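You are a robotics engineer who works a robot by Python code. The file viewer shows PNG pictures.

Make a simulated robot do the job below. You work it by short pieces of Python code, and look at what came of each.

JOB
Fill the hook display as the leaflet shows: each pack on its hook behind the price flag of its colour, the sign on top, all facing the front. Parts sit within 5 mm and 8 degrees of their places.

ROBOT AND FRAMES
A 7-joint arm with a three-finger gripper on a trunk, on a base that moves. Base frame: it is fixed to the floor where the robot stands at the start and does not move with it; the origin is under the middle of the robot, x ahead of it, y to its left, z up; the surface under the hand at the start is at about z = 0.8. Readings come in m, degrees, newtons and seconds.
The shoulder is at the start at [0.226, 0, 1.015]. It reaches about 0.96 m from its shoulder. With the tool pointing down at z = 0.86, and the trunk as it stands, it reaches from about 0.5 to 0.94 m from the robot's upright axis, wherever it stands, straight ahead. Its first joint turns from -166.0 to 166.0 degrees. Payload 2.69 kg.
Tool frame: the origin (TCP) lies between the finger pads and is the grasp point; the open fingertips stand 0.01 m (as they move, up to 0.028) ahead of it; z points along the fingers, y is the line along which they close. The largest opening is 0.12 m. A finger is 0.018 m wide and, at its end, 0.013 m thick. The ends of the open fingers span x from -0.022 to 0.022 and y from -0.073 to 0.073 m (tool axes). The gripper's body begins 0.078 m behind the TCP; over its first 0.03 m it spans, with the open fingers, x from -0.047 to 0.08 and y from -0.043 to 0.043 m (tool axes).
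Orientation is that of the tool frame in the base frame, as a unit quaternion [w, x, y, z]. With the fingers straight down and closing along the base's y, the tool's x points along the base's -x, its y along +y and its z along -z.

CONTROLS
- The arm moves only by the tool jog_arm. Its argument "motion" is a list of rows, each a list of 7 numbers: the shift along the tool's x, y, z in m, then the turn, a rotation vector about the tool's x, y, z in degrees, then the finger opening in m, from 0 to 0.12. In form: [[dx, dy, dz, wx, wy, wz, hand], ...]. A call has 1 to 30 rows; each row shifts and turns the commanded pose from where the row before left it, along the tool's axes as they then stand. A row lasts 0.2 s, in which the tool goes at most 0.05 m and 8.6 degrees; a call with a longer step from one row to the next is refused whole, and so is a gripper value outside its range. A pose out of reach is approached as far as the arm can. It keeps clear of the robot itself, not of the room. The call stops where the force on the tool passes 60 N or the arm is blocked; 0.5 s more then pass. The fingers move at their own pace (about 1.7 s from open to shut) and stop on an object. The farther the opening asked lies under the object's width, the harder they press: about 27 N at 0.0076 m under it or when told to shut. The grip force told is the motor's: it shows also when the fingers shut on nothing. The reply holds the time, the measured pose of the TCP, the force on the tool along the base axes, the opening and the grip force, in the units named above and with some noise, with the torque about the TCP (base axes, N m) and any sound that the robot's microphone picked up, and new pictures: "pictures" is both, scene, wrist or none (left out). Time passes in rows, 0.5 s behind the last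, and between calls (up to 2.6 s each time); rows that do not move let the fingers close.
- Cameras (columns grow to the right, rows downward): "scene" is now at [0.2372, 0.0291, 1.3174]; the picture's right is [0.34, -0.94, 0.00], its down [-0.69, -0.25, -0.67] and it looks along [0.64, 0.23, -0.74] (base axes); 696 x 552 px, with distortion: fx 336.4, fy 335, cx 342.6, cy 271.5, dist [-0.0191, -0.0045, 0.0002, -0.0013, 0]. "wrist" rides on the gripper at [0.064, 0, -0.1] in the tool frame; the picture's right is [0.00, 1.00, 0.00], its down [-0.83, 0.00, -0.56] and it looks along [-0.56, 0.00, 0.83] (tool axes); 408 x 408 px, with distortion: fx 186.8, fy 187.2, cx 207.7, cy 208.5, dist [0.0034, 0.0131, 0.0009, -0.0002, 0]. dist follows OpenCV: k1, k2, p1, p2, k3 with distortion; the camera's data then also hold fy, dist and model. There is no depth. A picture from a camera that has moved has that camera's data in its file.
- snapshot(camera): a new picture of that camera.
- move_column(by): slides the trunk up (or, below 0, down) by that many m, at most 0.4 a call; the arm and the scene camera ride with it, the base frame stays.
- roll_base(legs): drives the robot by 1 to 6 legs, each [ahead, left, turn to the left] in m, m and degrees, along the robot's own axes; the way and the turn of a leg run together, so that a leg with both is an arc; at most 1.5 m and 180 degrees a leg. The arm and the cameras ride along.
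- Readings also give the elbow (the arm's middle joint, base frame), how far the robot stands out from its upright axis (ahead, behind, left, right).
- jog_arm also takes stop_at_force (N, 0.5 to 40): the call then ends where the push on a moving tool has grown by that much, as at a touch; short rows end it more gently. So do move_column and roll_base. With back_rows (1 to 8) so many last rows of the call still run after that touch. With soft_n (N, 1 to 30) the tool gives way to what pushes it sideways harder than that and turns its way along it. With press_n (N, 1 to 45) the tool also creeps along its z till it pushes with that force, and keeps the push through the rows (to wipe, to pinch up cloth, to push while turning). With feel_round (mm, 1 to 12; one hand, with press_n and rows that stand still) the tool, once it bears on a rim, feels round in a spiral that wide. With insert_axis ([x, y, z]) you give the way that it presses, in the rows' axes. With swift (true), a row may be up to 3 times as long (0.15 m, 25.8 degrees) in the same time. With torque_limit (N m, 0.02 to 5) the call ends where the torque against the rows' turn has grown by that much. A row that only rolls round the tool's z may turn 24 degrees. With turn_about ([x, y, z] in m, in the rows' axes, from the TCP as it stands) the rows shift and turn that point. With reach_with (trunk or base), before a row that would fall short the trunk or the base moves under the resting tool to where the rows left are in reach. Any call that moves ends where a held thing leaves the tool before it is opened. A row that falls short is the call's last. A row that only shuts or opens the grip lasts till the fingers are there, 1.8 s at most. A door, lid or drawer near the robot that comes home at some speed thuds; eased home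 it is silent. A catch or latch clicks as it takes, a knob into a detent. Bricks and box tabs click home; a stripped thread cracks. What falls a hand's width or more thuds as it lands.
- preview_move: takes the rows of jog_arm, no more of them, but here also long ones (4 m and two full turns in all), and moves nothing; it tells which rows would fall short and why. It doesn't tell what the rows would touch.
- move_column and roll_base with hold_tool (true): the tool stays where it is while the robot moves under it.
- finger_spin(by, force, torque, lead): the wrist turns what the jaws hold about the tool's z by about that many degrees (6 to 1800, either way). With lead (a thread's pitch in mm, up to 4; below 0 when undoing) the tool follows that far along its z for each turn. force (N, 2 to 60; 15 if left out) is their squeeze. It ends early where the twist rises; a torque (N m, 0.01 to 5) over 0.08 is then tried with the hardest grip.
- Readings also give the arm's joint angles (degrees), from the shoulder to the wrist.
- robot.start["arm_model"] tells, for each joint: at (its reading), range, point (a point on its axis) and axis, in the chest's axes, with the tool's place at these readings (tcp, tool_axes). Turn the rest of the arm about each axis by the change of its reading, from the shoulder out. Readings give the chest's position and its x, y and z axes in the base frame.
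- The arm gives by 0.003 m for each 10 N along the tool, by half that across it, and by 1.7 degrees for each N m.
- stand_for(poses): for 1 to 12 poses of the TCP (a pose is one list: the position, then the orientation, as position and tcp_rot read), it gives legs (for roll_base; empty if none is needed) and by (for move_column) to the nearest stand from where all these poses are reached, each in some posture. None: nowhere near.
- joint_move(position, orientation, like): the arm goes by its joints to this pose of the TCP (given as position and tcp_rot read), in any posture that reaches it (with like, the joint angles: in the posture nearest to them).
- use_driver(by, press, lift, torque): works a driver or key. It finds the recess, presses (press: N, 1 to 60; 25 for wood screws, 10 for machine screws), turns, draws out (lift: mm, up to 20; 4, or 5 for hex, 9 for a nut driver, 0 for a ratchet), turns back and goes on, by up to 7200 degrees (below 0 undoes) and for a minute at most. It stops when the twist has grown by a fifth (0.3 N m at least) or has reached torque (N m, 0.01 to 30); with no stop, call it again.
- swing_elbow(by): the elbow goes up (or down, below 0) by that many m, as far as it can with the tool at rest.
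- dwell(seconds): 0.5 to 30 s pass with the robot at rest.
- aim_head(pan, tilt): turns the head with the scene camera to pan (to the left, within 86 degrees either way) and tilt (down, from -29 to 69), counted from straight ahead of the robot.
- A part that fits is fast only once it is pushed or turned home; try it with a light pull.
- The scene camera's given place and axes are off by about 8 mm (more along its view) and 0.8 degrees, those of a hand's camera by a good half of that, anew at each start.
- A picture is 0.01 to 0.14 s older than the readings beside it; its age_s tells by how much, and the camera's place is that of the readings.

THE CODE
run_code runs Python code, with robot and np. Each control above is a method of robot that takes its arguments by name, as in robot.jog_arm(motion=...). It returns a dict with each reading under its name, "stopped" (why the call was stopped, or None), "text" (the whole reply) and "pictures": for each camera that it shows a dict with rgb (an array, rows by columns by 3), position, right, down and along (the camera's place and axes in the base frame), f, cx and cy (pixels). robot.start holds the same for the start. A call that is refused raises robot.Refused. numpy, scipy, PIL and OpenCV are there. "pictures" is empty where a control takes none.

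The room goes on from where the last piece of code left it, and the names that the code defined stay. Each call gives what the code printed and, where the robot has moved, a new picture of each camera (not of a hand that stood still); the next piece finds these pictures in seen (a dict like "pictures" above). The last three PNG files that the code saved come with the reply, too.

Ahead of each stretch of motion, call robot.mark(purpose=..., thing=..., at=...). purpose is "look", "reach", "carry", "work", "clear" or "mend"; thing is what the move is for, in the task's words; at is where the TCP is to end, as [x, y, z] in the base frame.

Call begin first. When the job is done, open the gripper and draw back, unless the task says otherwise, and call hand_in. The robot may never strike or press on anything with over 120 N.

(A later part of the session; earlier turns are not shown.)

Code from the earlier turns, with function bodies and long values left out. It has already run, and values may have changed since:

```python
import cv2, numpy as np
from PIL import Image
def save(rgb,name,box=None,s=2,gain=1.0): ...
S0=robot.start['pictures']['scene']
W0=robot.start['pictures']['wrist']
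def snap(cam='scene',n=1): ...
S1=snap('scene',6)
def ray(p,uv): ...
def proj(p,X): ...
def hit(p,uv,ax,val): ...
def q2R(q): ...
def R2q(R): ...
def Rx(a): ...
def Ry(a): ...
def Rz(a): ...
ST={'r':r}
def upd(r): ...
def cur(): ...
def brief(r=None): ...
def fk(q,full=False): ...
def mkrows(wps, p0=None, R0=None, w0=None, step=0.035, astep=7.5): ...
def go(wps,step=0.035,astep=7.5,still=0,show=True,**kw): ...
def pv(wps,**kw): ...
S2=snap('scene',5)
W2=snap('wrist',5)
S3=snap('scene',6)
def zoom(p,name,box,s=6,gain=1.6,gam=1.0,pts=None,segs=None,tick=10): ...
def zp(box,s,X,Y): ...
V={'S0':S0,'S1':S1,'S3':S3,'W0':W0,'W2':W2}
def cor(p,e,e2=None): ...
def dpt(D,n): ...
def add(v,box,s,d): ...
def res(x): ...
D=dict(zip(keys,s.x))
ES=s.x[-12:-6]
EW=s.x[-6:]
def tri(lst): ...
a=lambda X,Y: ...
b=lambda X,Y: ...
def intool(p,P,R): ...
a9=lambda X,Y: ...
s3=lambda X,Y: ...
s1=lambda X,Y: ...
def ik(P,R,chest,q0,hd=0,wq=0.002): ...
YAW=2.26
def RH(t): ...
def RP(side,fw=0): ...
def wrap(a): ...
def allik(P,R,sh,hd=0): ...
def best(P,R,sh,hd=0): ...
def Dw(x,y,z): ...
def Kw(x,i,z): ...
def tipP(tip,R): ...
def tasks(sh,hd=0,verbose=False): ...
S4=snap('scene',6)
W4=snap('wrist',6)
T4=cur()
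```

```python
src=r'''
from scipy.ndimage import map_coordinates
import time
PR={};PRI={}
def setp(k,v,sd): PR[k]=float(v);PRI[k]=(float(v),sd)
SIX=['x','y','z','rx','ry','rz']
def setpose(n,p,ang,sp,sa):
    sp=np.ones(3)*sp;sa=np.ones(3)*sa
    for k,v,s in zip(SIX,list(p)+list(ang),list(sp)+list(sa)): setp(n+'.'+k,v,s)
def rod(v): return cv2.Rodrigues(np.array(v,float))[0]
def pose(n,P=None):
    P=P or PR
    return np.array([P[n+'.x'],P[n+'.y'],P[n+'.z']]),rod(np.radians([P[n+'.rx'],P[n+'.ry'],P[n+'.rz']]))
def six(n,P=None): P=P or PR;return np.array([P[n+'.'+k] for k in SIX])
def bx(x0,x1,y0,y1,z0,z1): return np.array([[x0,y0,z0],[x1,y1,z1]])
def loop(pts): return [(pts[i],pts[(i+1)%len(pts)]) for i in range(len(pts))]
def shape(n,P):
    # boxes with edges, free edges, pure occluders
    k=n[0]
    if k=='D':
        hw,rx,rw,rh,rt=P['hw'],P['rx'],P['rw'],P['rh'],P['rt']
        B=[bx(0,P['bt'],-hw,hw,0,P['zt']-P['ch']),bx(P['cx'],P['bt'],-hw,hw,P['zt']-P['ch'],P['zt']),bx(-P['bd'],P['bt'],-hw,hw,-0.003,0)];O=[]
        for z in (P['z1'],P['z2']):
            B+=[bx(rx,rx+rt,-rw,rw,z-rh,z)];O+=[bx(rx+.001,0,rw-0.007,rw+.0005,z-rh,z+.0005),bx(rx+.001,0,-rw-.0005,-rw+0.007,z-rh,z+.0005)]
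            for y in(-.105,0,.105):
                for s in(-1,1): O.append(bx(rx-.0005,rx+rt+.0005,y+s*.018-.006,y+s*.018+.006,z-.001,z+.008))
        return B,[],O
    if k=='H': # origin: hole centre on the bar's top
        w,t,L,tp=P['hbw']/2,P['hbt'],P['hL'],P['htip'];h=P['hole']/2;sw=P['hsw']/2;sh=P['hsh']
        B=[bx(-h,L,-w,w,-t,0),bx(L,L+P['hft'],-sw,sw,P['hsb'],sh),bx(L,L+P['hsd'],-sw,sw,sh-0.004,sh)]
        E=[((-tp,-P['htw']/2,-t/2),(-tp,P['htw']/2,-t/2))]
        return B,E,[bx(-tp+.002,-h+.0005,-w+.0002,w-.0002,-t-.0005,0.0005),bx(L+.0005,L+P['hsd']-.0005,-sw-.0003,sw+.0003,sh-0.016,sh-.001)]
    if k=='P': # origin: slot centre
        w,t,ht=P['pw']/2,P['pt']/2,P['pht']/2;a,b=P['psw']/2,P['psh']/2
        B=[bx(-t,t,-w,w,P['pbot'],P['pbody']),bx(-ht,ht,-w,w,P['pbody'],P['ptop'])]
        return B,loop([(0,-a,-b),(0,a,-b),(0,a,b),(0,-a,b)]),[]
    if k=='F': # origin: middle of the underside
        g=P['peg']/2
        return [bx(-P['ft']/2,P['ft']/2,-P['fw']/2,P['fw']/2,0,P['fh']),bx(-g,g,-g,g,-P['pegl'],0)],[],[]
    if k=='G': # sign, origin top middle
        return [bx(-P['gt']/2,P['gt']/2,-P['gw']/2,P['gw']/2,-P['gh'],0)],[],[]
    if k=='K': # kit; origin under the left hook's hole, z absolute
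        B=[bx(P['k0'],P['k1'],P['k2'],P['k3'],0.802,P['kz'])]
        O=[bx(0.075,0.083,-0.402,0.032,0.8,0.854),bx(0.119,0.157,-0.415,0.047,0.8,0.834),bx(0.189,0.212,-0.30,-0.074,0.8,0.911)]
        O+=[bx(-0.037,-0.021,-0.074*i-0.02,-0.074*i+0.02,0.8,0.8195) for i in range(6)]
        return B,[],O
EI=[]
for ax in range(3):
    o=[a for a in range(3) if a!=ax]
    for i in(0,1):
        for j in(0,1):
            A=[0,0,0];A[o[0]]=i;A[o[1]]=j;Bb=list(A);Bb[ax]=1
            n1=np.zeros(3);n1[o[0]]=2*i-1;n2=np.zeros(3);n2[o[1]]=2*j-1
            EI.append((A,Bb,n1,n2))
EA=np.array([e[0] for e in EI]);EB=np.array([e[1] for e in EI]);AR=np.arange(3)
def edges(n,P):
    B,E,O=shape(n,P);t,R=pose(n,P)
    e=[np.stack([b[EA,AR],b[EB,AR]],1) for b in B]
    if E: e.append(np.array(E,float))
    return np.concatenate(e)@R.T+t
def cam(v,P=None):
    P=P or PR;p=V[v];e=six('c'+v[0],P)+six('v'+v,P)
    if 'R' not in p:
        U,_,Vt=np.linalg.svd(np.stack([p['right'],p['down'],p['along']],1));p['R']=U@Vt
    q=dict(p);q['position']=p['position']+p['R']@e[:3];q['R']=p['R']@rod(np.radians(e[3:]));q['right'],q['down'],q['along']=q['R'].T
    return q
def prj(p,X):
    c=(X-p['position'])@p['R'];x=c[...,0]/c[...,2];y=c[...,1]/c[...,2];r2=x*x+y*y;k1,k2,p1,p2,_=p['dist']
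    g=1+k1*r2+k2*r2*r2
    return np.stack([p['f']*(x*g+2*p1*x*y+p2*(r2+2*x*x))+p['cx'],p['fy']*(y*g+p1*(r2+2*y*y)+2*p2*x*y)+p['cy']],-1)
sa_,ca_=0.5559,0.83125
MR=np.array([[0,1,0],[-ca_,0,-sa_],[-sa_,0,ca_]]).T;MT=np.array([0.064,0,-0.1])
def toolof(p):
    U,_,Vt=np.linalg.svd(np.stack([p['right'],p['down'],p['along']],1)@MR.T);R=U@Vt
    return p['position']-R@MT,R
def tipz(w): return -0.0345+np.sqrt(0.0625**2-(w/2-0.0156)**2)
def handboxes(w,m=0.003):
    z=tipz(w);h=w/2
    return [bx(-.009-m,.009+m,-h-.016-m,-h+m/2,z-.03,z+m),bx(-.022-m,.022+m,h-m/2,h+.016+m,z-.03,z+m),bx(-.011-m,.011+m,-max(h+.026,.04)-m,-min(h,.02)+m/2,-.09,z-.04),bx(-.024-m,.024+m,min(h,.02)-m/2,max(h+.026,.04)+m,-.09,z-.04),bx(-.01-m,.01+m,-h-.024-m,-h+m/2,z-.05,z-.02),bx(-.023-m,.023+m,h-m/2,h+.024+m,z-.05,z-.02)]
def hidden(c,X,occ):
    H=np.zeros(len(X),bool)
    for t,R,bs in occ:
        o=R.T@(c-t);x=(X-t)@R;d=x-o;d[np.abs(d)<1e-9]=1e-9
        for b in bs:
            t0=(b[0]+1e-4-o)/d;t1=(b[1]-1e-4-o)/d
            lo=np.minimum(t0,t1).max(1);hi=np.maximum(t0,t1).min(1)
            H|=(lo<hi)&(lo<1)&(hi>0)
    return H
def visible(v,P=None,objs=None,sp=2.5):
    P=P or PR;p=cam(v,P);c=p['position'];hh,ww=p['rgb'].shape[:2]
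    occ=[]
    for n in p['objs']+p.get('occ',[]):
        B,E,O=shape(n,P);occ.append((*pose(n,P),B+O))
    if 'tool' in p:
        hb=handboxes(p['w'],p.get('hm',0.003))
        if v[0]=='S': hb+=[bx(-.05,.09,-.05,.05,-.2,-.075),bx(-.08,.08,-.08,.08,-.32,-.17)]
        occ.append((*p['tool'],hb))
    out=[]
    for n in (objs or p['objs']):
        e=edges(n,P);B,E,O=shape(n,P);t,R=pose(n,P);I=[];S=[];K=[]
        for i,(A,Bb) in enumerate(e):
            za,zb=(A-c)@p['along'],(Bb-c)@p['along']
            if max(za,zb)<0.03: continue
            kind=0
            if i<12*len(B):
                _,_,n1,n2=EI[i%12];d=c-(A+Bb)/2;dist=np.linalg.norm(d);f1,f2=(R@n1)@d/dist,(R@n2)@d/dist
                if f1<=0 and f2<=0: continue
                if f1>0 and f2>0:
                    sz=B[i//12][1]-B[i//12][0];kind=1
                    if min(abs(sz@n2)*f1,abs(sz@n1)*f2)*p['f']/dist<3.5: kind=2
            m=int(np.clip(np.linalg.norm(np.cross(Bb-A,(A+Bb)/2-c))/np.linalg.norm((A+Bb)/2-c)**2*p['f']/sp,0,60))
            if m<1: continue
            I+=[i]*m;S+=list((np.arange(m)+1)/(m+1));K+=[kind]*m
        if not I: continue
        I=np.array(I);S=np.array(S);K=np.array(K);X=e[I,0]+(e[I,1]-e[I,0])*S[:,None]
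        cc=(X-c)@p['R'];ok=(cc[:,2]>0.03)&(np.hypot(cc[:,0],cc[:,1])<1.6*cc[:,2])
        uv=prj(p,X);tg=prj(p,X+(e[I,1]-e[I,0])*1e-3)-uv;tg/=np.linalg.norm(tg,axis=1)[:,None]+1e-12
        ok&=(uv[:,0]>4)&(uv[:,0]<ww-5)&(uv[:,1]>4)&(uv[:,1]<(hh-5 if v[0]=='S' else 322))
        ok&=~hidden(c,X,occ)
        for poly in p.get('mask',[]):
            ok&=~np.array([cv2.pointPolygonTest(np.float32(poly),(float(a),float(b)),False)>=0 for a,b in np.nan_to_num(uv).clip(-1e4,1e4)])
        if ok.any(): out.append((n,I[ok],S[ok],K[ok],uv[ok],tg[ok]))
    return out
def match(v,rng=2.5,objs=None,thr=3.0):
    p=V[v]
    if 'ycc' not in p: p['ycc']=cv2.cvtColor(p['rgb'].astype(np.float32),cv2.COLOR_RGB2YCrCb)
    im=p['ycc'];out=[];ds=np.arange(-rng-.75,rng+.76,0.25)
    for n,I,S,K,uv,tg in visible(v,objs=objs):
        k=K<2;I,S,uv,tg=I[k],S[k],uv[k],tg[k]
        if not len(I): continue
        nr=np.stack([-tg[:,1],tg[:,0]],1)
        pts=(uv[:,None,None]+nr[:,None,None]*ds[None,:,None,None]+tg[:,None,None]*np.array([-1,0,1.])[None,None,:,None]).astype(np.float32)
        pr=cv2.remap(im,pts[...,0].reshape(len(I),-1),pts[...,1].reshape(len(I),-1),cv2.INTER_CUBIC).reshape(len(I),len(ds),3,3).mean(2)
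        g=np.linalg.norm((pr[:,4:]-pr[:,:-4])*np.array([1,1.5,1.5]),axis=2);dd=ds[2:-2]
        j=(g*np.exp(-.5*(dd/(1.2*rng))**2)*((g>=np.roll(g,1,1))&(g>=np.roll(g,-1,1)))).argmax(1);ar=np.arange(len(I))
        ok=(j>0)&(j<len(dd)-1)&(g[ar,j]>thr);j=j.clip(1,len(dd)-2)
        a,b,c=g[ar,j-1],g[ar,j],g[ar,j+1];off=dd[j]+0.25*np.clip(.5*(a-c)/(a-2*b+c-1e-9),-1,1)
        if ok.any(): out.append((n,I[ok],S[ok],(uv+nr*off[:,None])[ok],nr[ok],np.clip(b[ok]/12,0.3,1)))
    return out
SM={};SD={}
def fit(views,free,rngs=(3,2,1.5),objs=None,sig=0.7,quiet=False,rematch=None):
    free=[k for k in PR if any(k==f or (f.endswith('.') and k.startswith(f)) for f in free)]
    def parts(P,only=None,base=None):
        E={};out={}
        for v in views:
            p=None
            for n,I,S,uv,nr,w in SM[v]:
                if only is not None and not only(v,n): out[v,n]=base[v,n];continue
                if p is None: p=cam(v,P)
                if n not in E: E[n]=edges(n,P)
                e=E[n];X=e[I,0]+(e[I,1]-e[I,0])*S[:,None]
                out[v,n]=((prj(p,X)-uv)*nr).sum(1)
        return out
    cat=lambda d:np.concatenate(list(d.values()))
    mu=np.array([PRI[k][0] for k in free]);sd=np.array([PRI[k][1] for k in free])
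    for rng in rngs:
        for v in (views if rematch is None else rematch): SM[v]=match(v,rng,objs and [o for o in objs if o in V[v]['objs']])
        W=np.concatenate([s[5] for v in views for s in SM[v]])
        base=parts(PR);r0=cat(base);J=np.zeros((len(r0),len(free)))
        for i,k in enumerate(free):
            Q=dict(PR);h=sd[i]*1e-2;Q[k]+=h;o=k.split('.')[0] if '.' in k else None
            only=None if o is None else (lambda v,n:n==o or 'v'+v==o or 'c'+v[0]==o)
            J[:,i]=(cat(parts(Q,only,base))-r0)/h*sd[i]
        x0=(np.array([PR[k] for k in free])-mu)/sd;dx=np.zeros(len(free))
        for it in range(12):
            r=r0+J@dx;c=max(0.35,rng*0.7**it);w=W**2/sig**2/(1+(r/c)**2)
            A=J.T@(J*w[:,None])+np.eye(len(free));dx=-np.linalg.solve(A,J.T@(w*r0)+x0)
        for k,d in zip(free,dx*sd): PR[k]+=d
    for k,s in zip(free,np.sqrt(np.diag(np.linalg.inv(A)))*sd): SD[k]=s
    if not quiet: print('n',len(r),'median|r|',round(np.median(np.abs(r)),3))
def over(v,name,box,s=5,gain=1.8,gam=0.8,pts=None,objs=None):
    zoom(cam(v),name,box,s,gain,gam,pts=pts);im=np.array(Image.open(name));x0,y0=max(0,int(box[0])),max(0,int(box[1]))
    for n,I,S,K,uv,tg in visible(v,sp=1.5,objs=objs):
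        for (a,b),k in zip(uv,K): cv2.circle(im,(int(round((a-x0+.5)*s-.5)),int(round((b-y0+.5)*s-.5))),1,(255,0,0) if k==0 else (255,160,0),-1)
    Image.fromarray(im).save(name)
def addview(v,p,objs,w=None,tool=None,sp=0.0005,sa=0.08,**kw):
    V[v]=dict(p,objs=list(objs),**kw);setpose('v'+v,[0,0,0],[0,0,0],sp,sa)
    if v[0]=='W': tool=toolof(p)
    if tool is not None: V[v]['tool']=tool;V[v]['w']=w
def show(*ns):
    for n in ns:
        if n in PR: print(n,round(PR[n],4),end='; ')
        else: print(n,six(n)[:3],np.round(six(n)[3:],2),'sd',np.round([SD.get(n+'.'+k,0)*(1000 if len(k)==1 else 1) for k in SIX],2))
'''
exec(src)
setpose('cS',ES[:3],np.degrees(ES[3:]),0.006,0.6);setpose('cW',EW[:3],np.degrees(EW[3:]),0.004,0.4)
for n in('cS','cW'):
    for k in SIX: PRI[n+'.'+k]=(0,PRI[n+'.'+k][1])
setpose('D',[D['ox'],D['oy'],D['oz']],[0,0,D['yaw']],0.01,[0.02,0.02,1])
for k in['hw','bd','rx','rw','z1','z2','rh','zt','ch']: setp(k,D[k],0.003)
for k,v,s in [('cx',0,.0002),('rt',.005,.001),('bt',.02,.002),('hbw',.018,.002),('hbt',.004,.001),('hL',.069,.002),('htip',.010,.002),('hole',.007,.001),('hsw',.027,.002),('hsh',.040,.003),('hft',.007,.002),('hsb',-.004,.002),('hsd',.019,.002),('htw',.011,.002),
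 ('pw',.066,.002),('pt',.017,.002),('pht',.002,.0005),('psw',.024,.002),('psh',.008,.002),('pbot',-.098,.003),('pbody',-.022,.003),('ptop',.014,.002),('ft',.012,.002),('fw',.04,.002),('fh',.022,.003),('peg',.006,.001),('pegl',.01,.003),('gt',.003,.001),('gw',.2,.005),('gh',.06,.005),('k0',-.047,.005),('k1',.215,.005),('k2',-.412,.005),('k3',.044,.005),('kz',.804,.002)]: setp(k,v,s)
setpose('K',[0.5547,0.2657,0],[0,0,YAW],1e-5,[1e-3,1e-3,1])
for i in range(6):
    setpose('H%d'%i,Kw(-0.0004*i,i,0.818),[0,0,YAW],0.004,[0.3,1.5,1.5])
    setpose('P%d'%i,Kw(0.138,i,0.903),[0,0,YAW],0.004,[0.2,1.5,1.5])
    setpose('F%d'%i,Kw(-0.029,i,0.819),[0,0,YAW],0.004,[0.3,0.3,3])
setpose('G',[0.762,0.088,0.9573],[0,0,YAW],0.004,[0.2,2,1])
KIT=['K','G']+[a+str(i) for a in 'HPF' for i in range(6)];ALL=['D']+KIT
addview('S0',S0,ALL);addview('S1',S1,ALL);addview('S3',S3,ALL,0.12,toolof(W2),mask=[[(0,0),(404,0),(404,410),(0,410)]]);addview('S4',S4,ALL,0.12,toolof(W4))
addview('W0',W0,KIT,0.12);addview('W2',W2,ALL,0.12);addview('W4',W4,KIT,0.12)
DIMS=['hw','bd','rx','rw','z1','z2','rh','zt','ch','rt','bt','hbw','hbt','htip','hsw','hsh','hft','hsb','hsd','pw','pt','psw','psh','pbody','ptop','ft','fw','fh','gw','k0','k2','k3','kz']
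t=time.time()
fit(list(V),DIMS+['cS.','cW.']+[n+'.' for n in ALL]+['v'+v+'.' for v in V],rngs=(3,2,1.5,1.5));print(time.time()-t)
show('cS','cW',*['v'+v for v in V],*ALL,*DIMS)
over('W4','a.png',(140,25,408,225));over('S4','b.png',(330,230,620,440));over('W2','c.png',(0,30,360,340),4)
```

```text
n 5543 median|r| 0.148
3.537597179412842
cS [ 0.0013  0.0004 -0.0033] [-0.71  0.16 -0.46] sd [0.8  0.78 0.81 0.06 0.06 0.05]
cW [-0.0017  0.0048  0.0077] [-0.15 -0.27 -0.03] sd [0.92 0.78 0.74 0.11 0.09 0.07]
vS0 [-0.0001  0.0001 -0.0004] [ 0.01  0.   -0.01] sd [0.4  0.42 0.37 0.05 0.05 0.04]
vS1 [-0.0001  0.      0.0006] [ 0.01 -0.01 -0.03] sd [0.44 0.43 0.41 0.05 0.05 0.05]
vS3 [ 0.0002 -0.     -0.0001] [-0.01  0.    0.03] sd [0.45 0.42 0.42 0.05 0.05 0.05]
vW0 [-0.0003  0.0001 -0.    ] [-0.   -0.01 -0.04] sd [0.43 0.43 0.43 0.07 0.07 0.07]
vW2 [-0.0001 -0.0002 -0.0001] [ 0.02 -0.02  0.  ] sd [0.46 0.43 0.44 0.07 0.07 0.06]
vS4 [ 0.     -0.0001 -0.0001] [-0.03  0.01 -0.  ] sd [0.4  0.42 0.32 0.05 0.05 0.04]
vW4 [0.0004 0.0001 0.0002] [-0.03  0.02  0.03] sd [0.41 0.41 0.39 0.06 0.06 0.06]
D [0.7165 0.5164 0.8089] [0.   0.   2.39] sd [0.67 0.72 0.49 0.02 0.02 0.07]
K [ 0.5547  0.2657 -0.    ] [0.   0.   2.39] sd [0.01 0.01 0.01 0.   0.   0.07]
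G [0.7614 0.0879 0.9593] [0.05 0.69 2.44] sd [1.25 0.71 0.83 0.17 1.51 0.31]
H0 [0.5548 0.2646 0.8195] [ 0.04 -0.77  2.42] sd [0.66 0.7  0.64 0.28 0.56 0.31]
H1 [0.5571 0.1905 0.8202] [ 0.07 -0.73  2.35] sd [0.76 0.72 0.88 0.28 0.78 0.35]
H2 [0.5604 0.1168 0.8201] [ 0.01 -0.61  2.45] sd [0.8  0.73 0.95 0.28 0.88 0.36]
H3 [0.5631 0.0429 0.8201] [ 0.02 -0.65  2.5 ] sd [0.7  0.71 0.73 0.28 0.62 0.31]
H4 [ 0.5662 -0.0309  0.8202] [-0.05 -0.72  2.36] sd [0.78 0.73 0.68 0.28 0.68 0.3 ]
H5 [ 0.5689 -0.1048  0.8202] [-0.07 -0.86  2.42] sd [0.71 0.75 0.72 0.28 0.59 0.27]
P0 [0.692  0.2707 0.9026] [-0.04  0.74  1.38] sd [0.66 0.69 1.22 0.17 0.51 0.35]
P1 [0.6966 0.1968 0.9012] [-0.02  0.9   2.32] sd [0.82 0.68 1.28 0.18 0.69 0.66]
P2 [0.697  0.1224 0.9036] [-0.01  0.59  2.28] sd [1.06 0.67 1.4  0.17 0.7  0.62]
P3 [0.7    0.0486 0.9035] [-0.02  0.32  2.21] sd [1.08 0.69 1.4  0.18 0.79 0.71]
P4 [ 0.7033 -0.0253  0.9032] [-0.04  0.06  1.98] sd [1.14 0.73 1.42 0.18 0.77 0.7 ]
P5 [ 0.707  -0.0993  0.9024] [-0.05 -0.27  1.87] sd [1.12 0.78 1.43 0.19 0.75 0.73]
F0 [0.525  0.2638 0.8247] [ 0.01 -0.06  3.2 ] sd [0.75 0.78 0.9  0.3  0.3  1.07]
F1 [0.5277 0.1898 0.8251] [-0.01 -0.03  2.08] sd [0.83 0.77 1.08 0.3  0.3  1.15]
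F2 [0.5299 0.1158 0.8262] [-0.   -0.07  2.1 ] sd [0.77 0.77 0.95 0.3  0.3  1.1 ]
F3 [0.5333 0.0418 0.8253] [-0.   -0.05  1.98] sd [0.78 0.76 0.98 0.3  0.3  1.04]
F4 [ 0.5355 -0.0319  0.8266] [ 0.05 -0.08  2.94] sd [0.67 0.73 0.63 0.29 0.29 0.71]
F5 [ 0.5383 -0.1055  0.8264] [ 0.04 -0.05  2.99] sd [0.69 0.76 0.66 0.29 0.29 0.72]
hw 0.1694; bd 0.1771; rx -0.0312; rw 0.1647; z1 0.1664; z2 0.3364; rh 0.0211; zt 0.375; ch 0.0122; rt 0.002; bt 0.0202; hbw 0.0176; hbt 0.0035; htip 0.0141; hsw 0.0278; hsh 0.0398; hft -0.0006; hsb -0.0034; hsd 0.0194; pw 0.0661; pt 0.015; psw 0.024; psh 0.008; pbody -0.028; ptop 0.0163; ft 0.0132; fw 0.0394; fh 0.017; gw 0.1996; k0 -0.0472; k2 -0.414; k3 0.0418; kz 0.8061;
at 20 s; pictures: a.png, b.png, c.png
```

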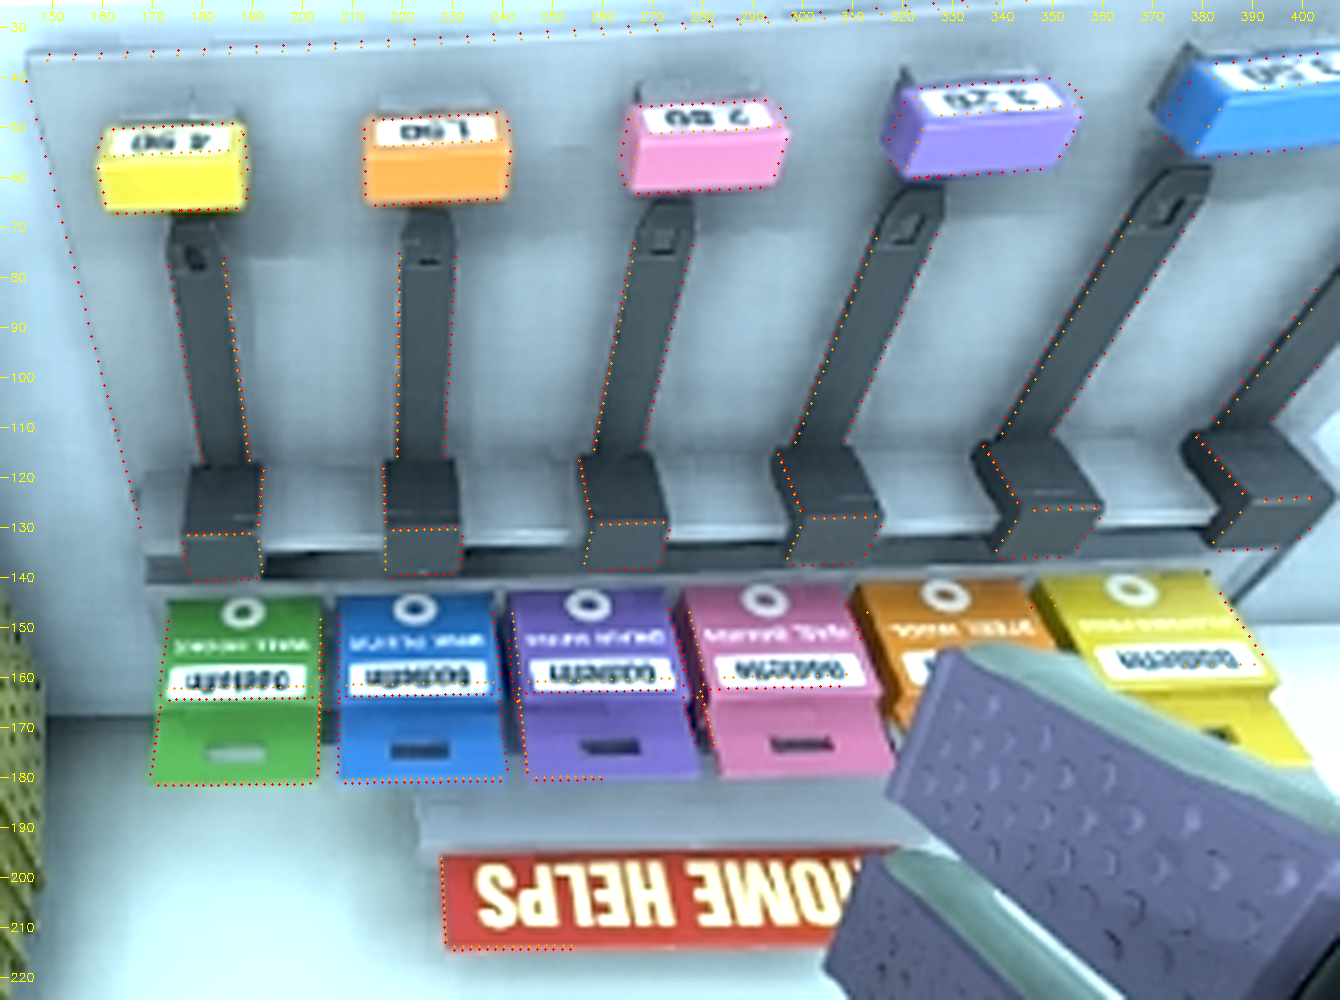

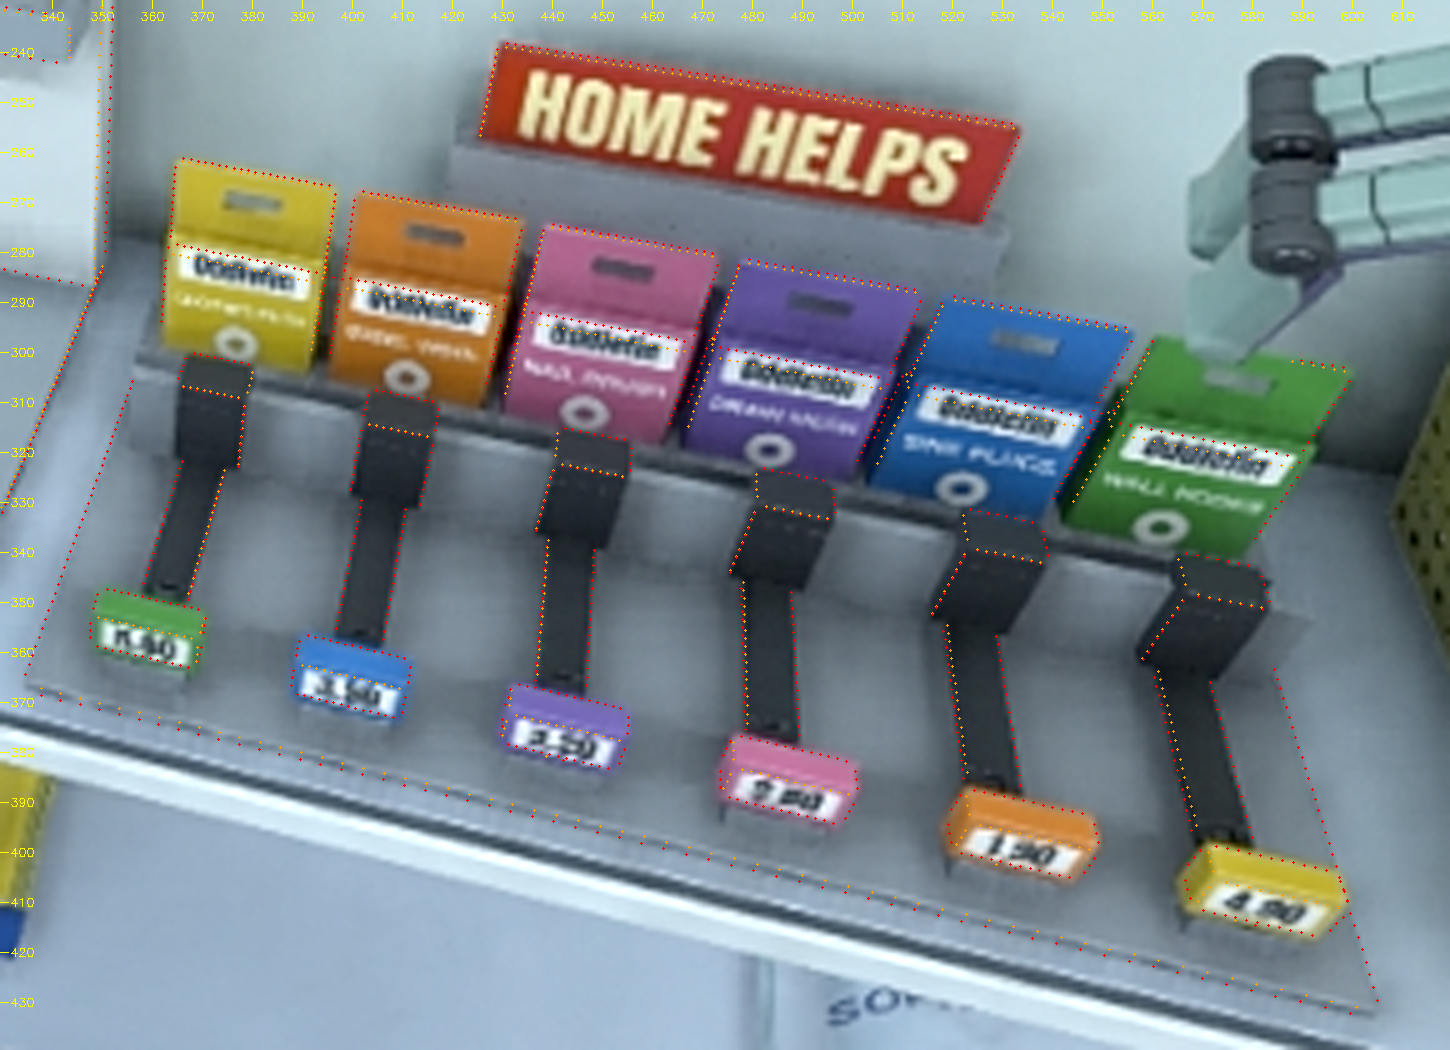

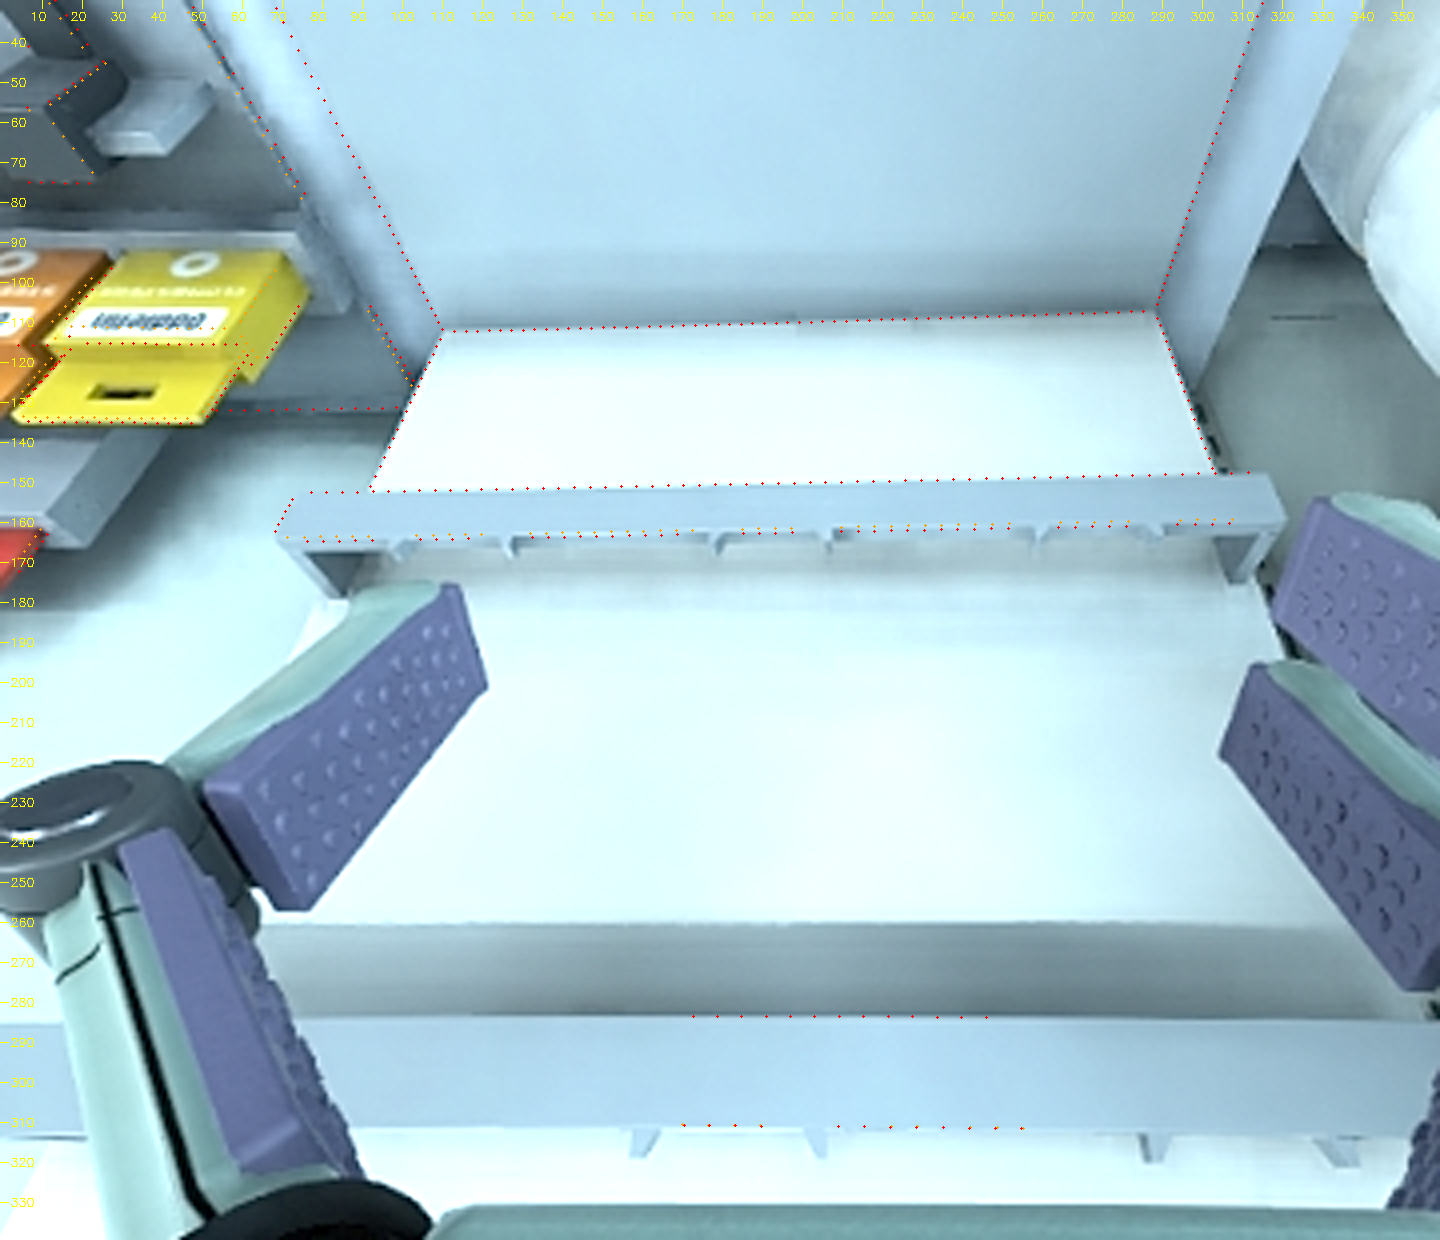

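```python
_shape0=shape
def shape(n,P):
    k=n[0]
    if k=='P':
        w,t,ht=P['pw']/2,P['pt']/2,P['pht']/2;a,b=P['psw']/2,P['psh']/2;x=-ht-.00005
        B=[bx(-t,t,-w,w,P['pbot'],P['pbody']),bx(-ht,ht,-w,w,P['pbody'],P['ptop'])]
        l=P['plw']/2
        return B,loop([(x,-a,-b),(x,a,-b),(x,a,b),(x,-a,b)])+loop([(-t,-l,P['pl0']),(-t,l,P['pl0']),(-t,l,P['pl1']),(-t,-l,P['pl1'])]),[]
    if k=='F':
        g=P['peg']/2;t=P['ft']/2;l=P['flw']/2
        return [bx(-t,t,-P['fw']/2,P['fw']/2,0,P['fh']),bx(-g,g,-g,g,-P['pegl'],0)],loop([(-t,-l,P['fl0']),(-t,l,P['fl0']),(-t,l,P['fl1']),(-t,-l,P['fl1'])]),[]
    if k=='H':
        w,t,L,tp=P['hbw']/2,P['hbt'],P['hL'],P['htip'];h=P['hole']/2;sw=P['hsw']/2;sh=P['hsh']
        B=[bx(-h,L,-w,w,-t,0),bx(L,L+P['hft'],-sw,sw,P['hsb'],sh),bx(L,L+P['hsd'],-sw,sw,sh-0.004,sh)]
        E=[((-tp,-P['htw']/2,-t/2),(-tp,P['htw']/2,-t/2))]
        return B,E,[bx(-h-.002,-h+.0005,-w+.0002,w-.0002,-t-.0005,0.0005),bx(L+.0005,L+P['hsd']+.0003,-sw-.0003,sw+.0003,sh-0.016,sh-.001),bx(L-.0003,L+.001,-sw+.001,sw-.001,sh-0.006,sh-.003)]
    return _shape0(n,P)
for k,v,s in [('hft',.006,.0005),('rt',.005,.001),('pbody',-.022,.002),('ptop',.0145,.002),('pt',.018,.001),('plw',.054,.003),('pl0',-.045,.003),('pl1',-.029,.003),('flw',.033,.002),('fl0',.003,.002),('fl1',.017,.002),('fh',.02,.002),('ft',.012,.001),('htip',.011,.002),('z1',.1664,.002),('rh',.020,.001)]: setp(k,v,s)
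for i in range(6):
    PR['P%d.z'%i]=0.9045;PR['F%d.z'%i]=0.823
DIMS=[d for d in DIMS if d not in('hft',)]+['plw','pl0','pl1','flw','fl0','fl1']
fit(list(V),DIMS+['cS.','cW.']+[n+'.' for n in ALL]+['v'+v+'.' for v in V],rngs=(1.5,1.5,1.2,1.2))
show('cS','cW',*ALL,*DIMS)
ct=intool(cam('W4'),*V['W4']['tool']);print(ct['position'])
for uv in [(113.8,175.3),(121,201.7),(328,153.5),(317,184),(313,195),(304,219)]: print(hit(ct,uv,1,0.06*np.sign(uv[0]-200)))
print(toolof(W4)[0],T4[0])
```

```text
n 6455 median|r| 0.14
cS [ 0.0011  0.0007 -0.0032] [-0.71  0.16 -0.45] sd [0.8  0.75 0.8  0.06 0.06 0.05]
cW [-0.0018  0.0042  0.0078] [-0.18 -0.24 -0.04] sd [0.89 0.76 0.72 0.11 0.09 0.07]
D [0.7164 0.5165 0.8086] [0.   0.   2.39] sd [0.66 0.72 0.47 0.02 0.02 0.06]
K [ 0.5547  0.2657 -0.    ] [0.   0.   2.41] sd [0.01 0.01 0.01 0.   0.   0.07]
G [0.7612 0.088  0.959 ] [0.03 0.41 2.39] sd [1.24 0.71 0.82 0.17 1.51 0.31]
H0 [0.5547 0.2647 0.819 ] [ 0.03 -0.95  2.43] sd [0.65 0.7  0.63 0.28 0.57 0.3 ]
H1 [0.557  0.1907 0.8197] [ 0.06 -0.8   2.4 ] sd [0.75 0.72 0.88 0.28 0.81 0.37]
H2 [0.5602 0.1169 0.8198] [ 0.   -0.64  2.42] sd [0.81 0.72 0.97 0.28 0.93 0.36]
H3 [0.5628 0.0429 0.8199] [ 0.03 -0.67  2.49] sd [0.75 0.71 0.75 0.28 0.66 0.31]
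H4 [ 0.5665 -0.0308  0.8198] [-0.03 -0.83  2.28] sd [0.82 0.73 0.68 0.28 0.7  0.3 ]
H5 [ 0.5686 -0.1048  0.8197] [-0.08 -1.05  2.47] sd [0.71 0.75 0.71 0.27 0.6  0.26]
P0 [0.6918 0.2705 0.905 ] [-0.07  0.68  1.99] sd [0.64 0.68 0.47 0.17 0.33 0.27]
P1 [0.6943 0.1964 0.9054] [0.01 0.22 2.52] sd [0.8  0.67 0.61 0.17 0.49 0.52]
P2 [0.6972 0.1225 0.9056] [-0.01  0.31  2.22] sd [0.97 0.67 0.81 0.17 0.56 0.48]
P3 [0.7002 0.0486 0.9055] [-0.03  0.13  2.15] sd [0.96 0.68 0.78 0.17 0.63 0.54]
P4 [ 0.7037 -0.0253  0.9051] [-0.01  0.23  1.89] sd [1.05 0.72 0.87 0.18 0.63 0.57]
P5 [ 0.7068 -0.0993  0.9048] [-0.04  0.14  2.03] sd [1.06 0.77 0.89 0.18 0.64 0.57]
F0 [0.5253 0.2635 0.8227] [ 0.01 -0.07  2.9 ] sd [0.71 0.73 0.81 0.3  0.29 0.93]
F1 [0.5275 0.1895 0.8239] [-0.02 -0.04  2.35] sd [0.71 0.72 0.83 0.3  0.29 0.92]
F2 [0.5305 0.1158 0.8239] [-0.   -0.06  1.94] sd [0.68 0.72 0.74 0.3  0.29 0.79]
F3 [0.5335 0.0419 0.8236] [-0.   -0.07  2.44] sd [0.7  0.71 0.77 0.3  0.29 0.8 ]
F4 [ 0.5361 -0.0317  0.824 ] [ 0.   -0.06  1.87] sd [0.65 0.72 0.51 0.29 0.29 0.54]
F5 [ 0.5387 -0.1054  0.824 ] [ 0.03 -0.03  1.78] sd [0.67 0.75 0.54 0.29 0.29 0.53]
hw 0.1694; bd 0.1771; rx -0.0306; rw 0.1652; z1 0.1664; z2 0.3367; rh 0.0215; zt 0.3751; ch 0.0122; rt 0.006; bt 0.0202; hbw 0.0176; hbt 0.0036; htip 0.0117; hsw 0.0276; hsh 0.0397; hsb -0.0034; hsd 0.0194; pw 0.0661; pt 0.0154; psw 0.0237; psh 0.0073; pbody -0.0246; ptop 0.0137; ft 0.0123; fw 0.0395; fh 0.0187; gw 0.1997; k0 -0.0477; k2 -0.4141; k3 0.0421; kz 0.8056; plw 0.0556; pl0 -0.0423; pl1 -0.0286; flw 0.032; fl0 0.0002; fl1 0.0163; [ 0.0559 -0.0013 -0.0957]
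[ 0.0082 -0.06    0.0118]
[-0.0103 -0.06    0.0107]
[0.0253 0.06   0.0001]
[0.008 0.06  0.   ]
[0.0009 0.06   0.0001]
[-0.017   0.06    0.0004]
[ 0.5104 -0.0543  1.0905] [ 0.5115 -0.0521  1.0908]
at 20 s; pictures: none, as the robot has not moved
```

```python
YAW=2.4
def cur():
    return toolof(robot.snapshot(camera='wrist')['pictures']['wrist'])
def W_(n,l): t,R=pose(n);return t+R@np.array(l,float)
NV={'n':4}
def look(objs=None,n=5,scene=False,**kw):
    NV['n']+=1;i=NV['n'];w=ST['r']['gripper_width']
    p=snap('wrist',n);addview('W%d'%i,p,objs or ALL,w,sp=0.0004,sa=0.06,**kw)
    if scene: addview('S%d'%i,snap('scene',n),objs or ALL,w,toolof(p),sp=0.0003,sa=0.04)
    print('view',i,'tool',toolof(p)[0]);return 'W%d'%i
def mark(purpose,thing,at): robot.mark(purpose=purpose,thing=thing,at=[round(float(x),4) for x in at])
Rh=RH(12)
def hookgrip(n,R=Rh):
    tip=W_(n,[0.038,0,0]);tip[2]=0.8122
    return tip-0.028*R[:,2]
G=hookgrip('H0');mark('reach','hook',G)
go([(G+[0,0,0.04],Rh,0.046)])
v=look(scene=True);print(G+[0,0,0.04])
over(v,'a.png',(0,0,408,340),4,1.6)
```

```text
{'stopped': None, 't': 23.0, 'position': [0.5871, 0.2675, 0.8817], 'tcp_rot': [0.103, -0.017, 0.995, 0.0], 'wrist_force': [0.1, -0.7, 0.1], 'moment': [-0.01, 0.01, 0.01], 'gripper_width': 0.0455, 'finger_force': 0.0, 'joint angles': [45.3, 106.7, -84.4, 118.2, -83.9, 83.4, -107.4], 'elbow': [0.4078, -0.0687, 1.1193], 'robot x, y, heading': [-0.0903, 0.1461, 0.4], 'chest position': [0.0367, 0.1475, 1.0141]}
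["joints allow a turn about the tool's z of: [280.0, -60.0]"]
view 5 tool [0.5871 0.2665 0.8813]
[0.5868 0.2661 0.8796]
at 23 s; pictures: scene, wrist, a.png
```

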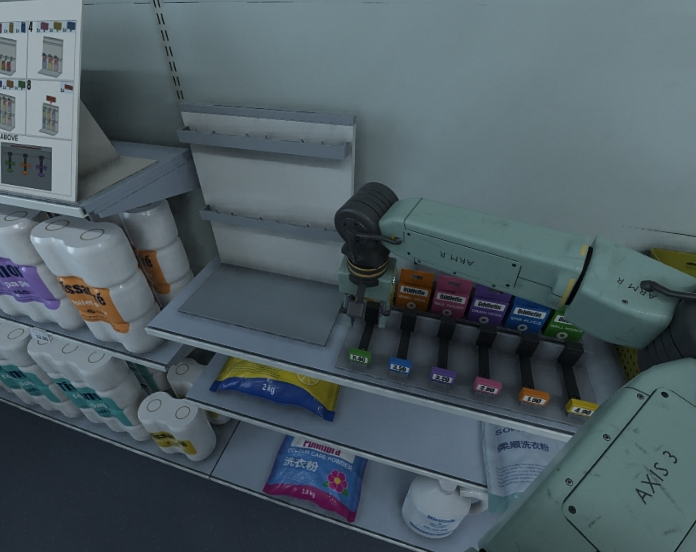

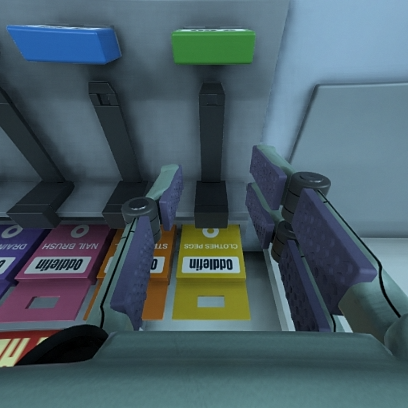

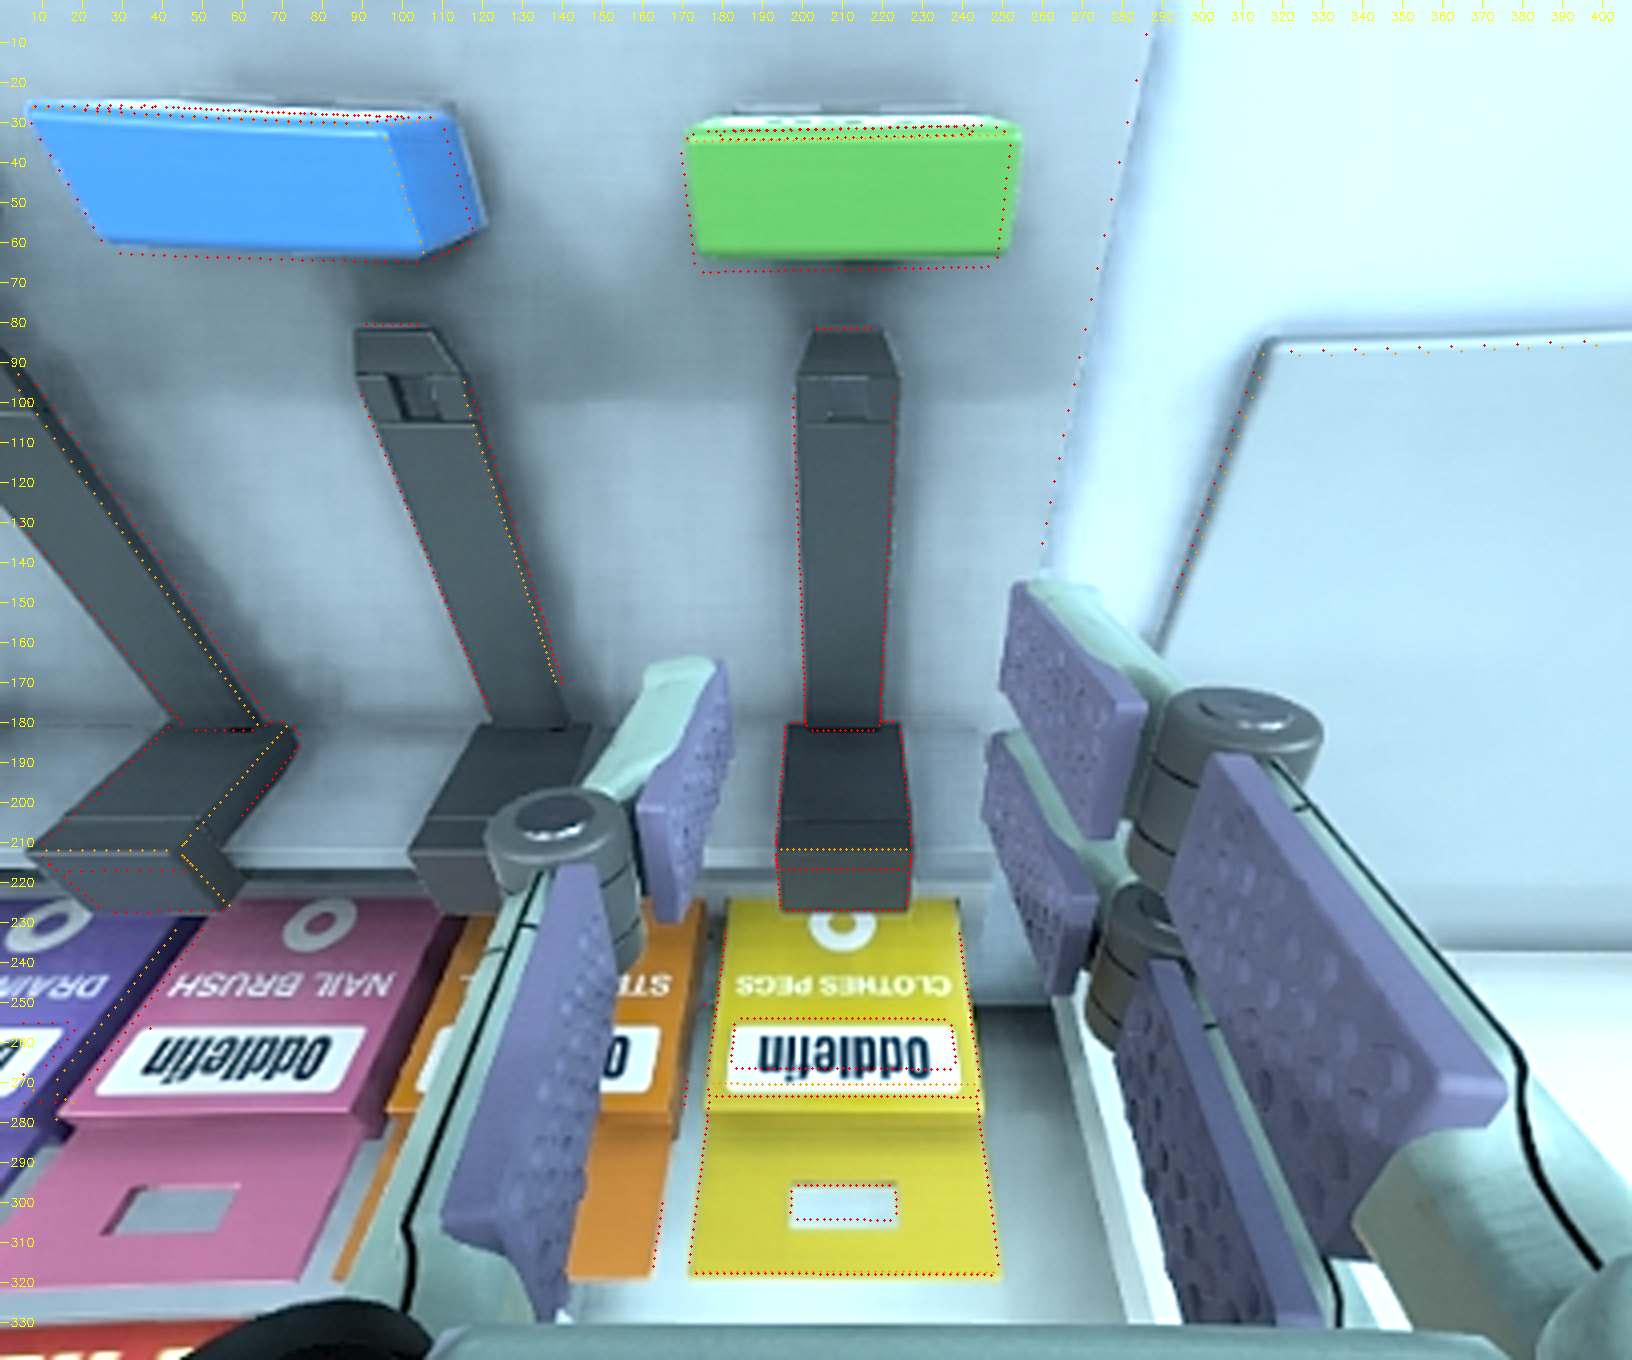

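```python
c=cam('W5');z4=lambda X,Y:zp((0,0),4,X,Y)
cl=intool(c,*pose('P0'))
for n,xy,x in [('top',(845,1277),0.001),('slotT',(845,1228),-.001),('slotB',(845,1185),.001),('bodyT',(845,1112),-.008),('labT',(845,1093),-.008),('labB',(845,1025),-.008)]: print(n,hit(cl,z4(*xy),0,x))
cl=intool(c,*pose('H0'))
for xy in [(826,376),(872,376),(826,422),(872,422),(815,328),(884,328)]: print(hit(cl,z4(*xy),2,0))
ct=intool(c,*V['W5']['tool'])
for xy in [(727,662),(736,745),(1012,582),(1000,680),(990,735),(981,810)]: print(hit(ct,z4(*xy),1,0.023*np.sign(xy[0]-850)),hit(ct,z4(*xy),2,0.026))
zoom(V['W5'],'a.png',(70,70,240,120),9,2.2,0.8);zoom(V['W5'],'b.png',(0,160,120,240),10,2.5,0.7)
```

```text
top [0.001  0.0003 0.0143]
slotT [-0.001   0.0003  0.0054]
slotB [ 0.001   0.0004 -0.0043]
bodyT [-0.008   0.0004 -0.0176]
labT [-0.008   0.0004 -0.0222]
labB [-0.008   0.0006 -0.0402]
[-0.0053 -0.003   0.    ]
[-0.0053  0.0048  0.    ]
[ 0.0017 -0.0031  0.    ]
[0.0018 0.0051 0.    ]
[-0.0121 -0.0047  0.    ]
[-0.0121  0.0066  0.    ]
[ 0.0028 -0.023   0.0437] [ 0.0096 -0.0203  0.026 ]
[-0.0166 -0.023   0.0466] [-0.0061 -0.0199  0.026 ]
[0.0269 0.023  0.0114] [0.0229 0.0264 0.026 ]
[0.0125 0.023  0.0109] [0.0064 0.0265 0.026 ]
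[0.0024 0.023  0.0128] [-0.0041  0.026   0.026 ]
[-0.0115  0.023   0.0124] [-0.02    0.0261  0.026 ]
at 23 s; pictures: a.png, b.png
```

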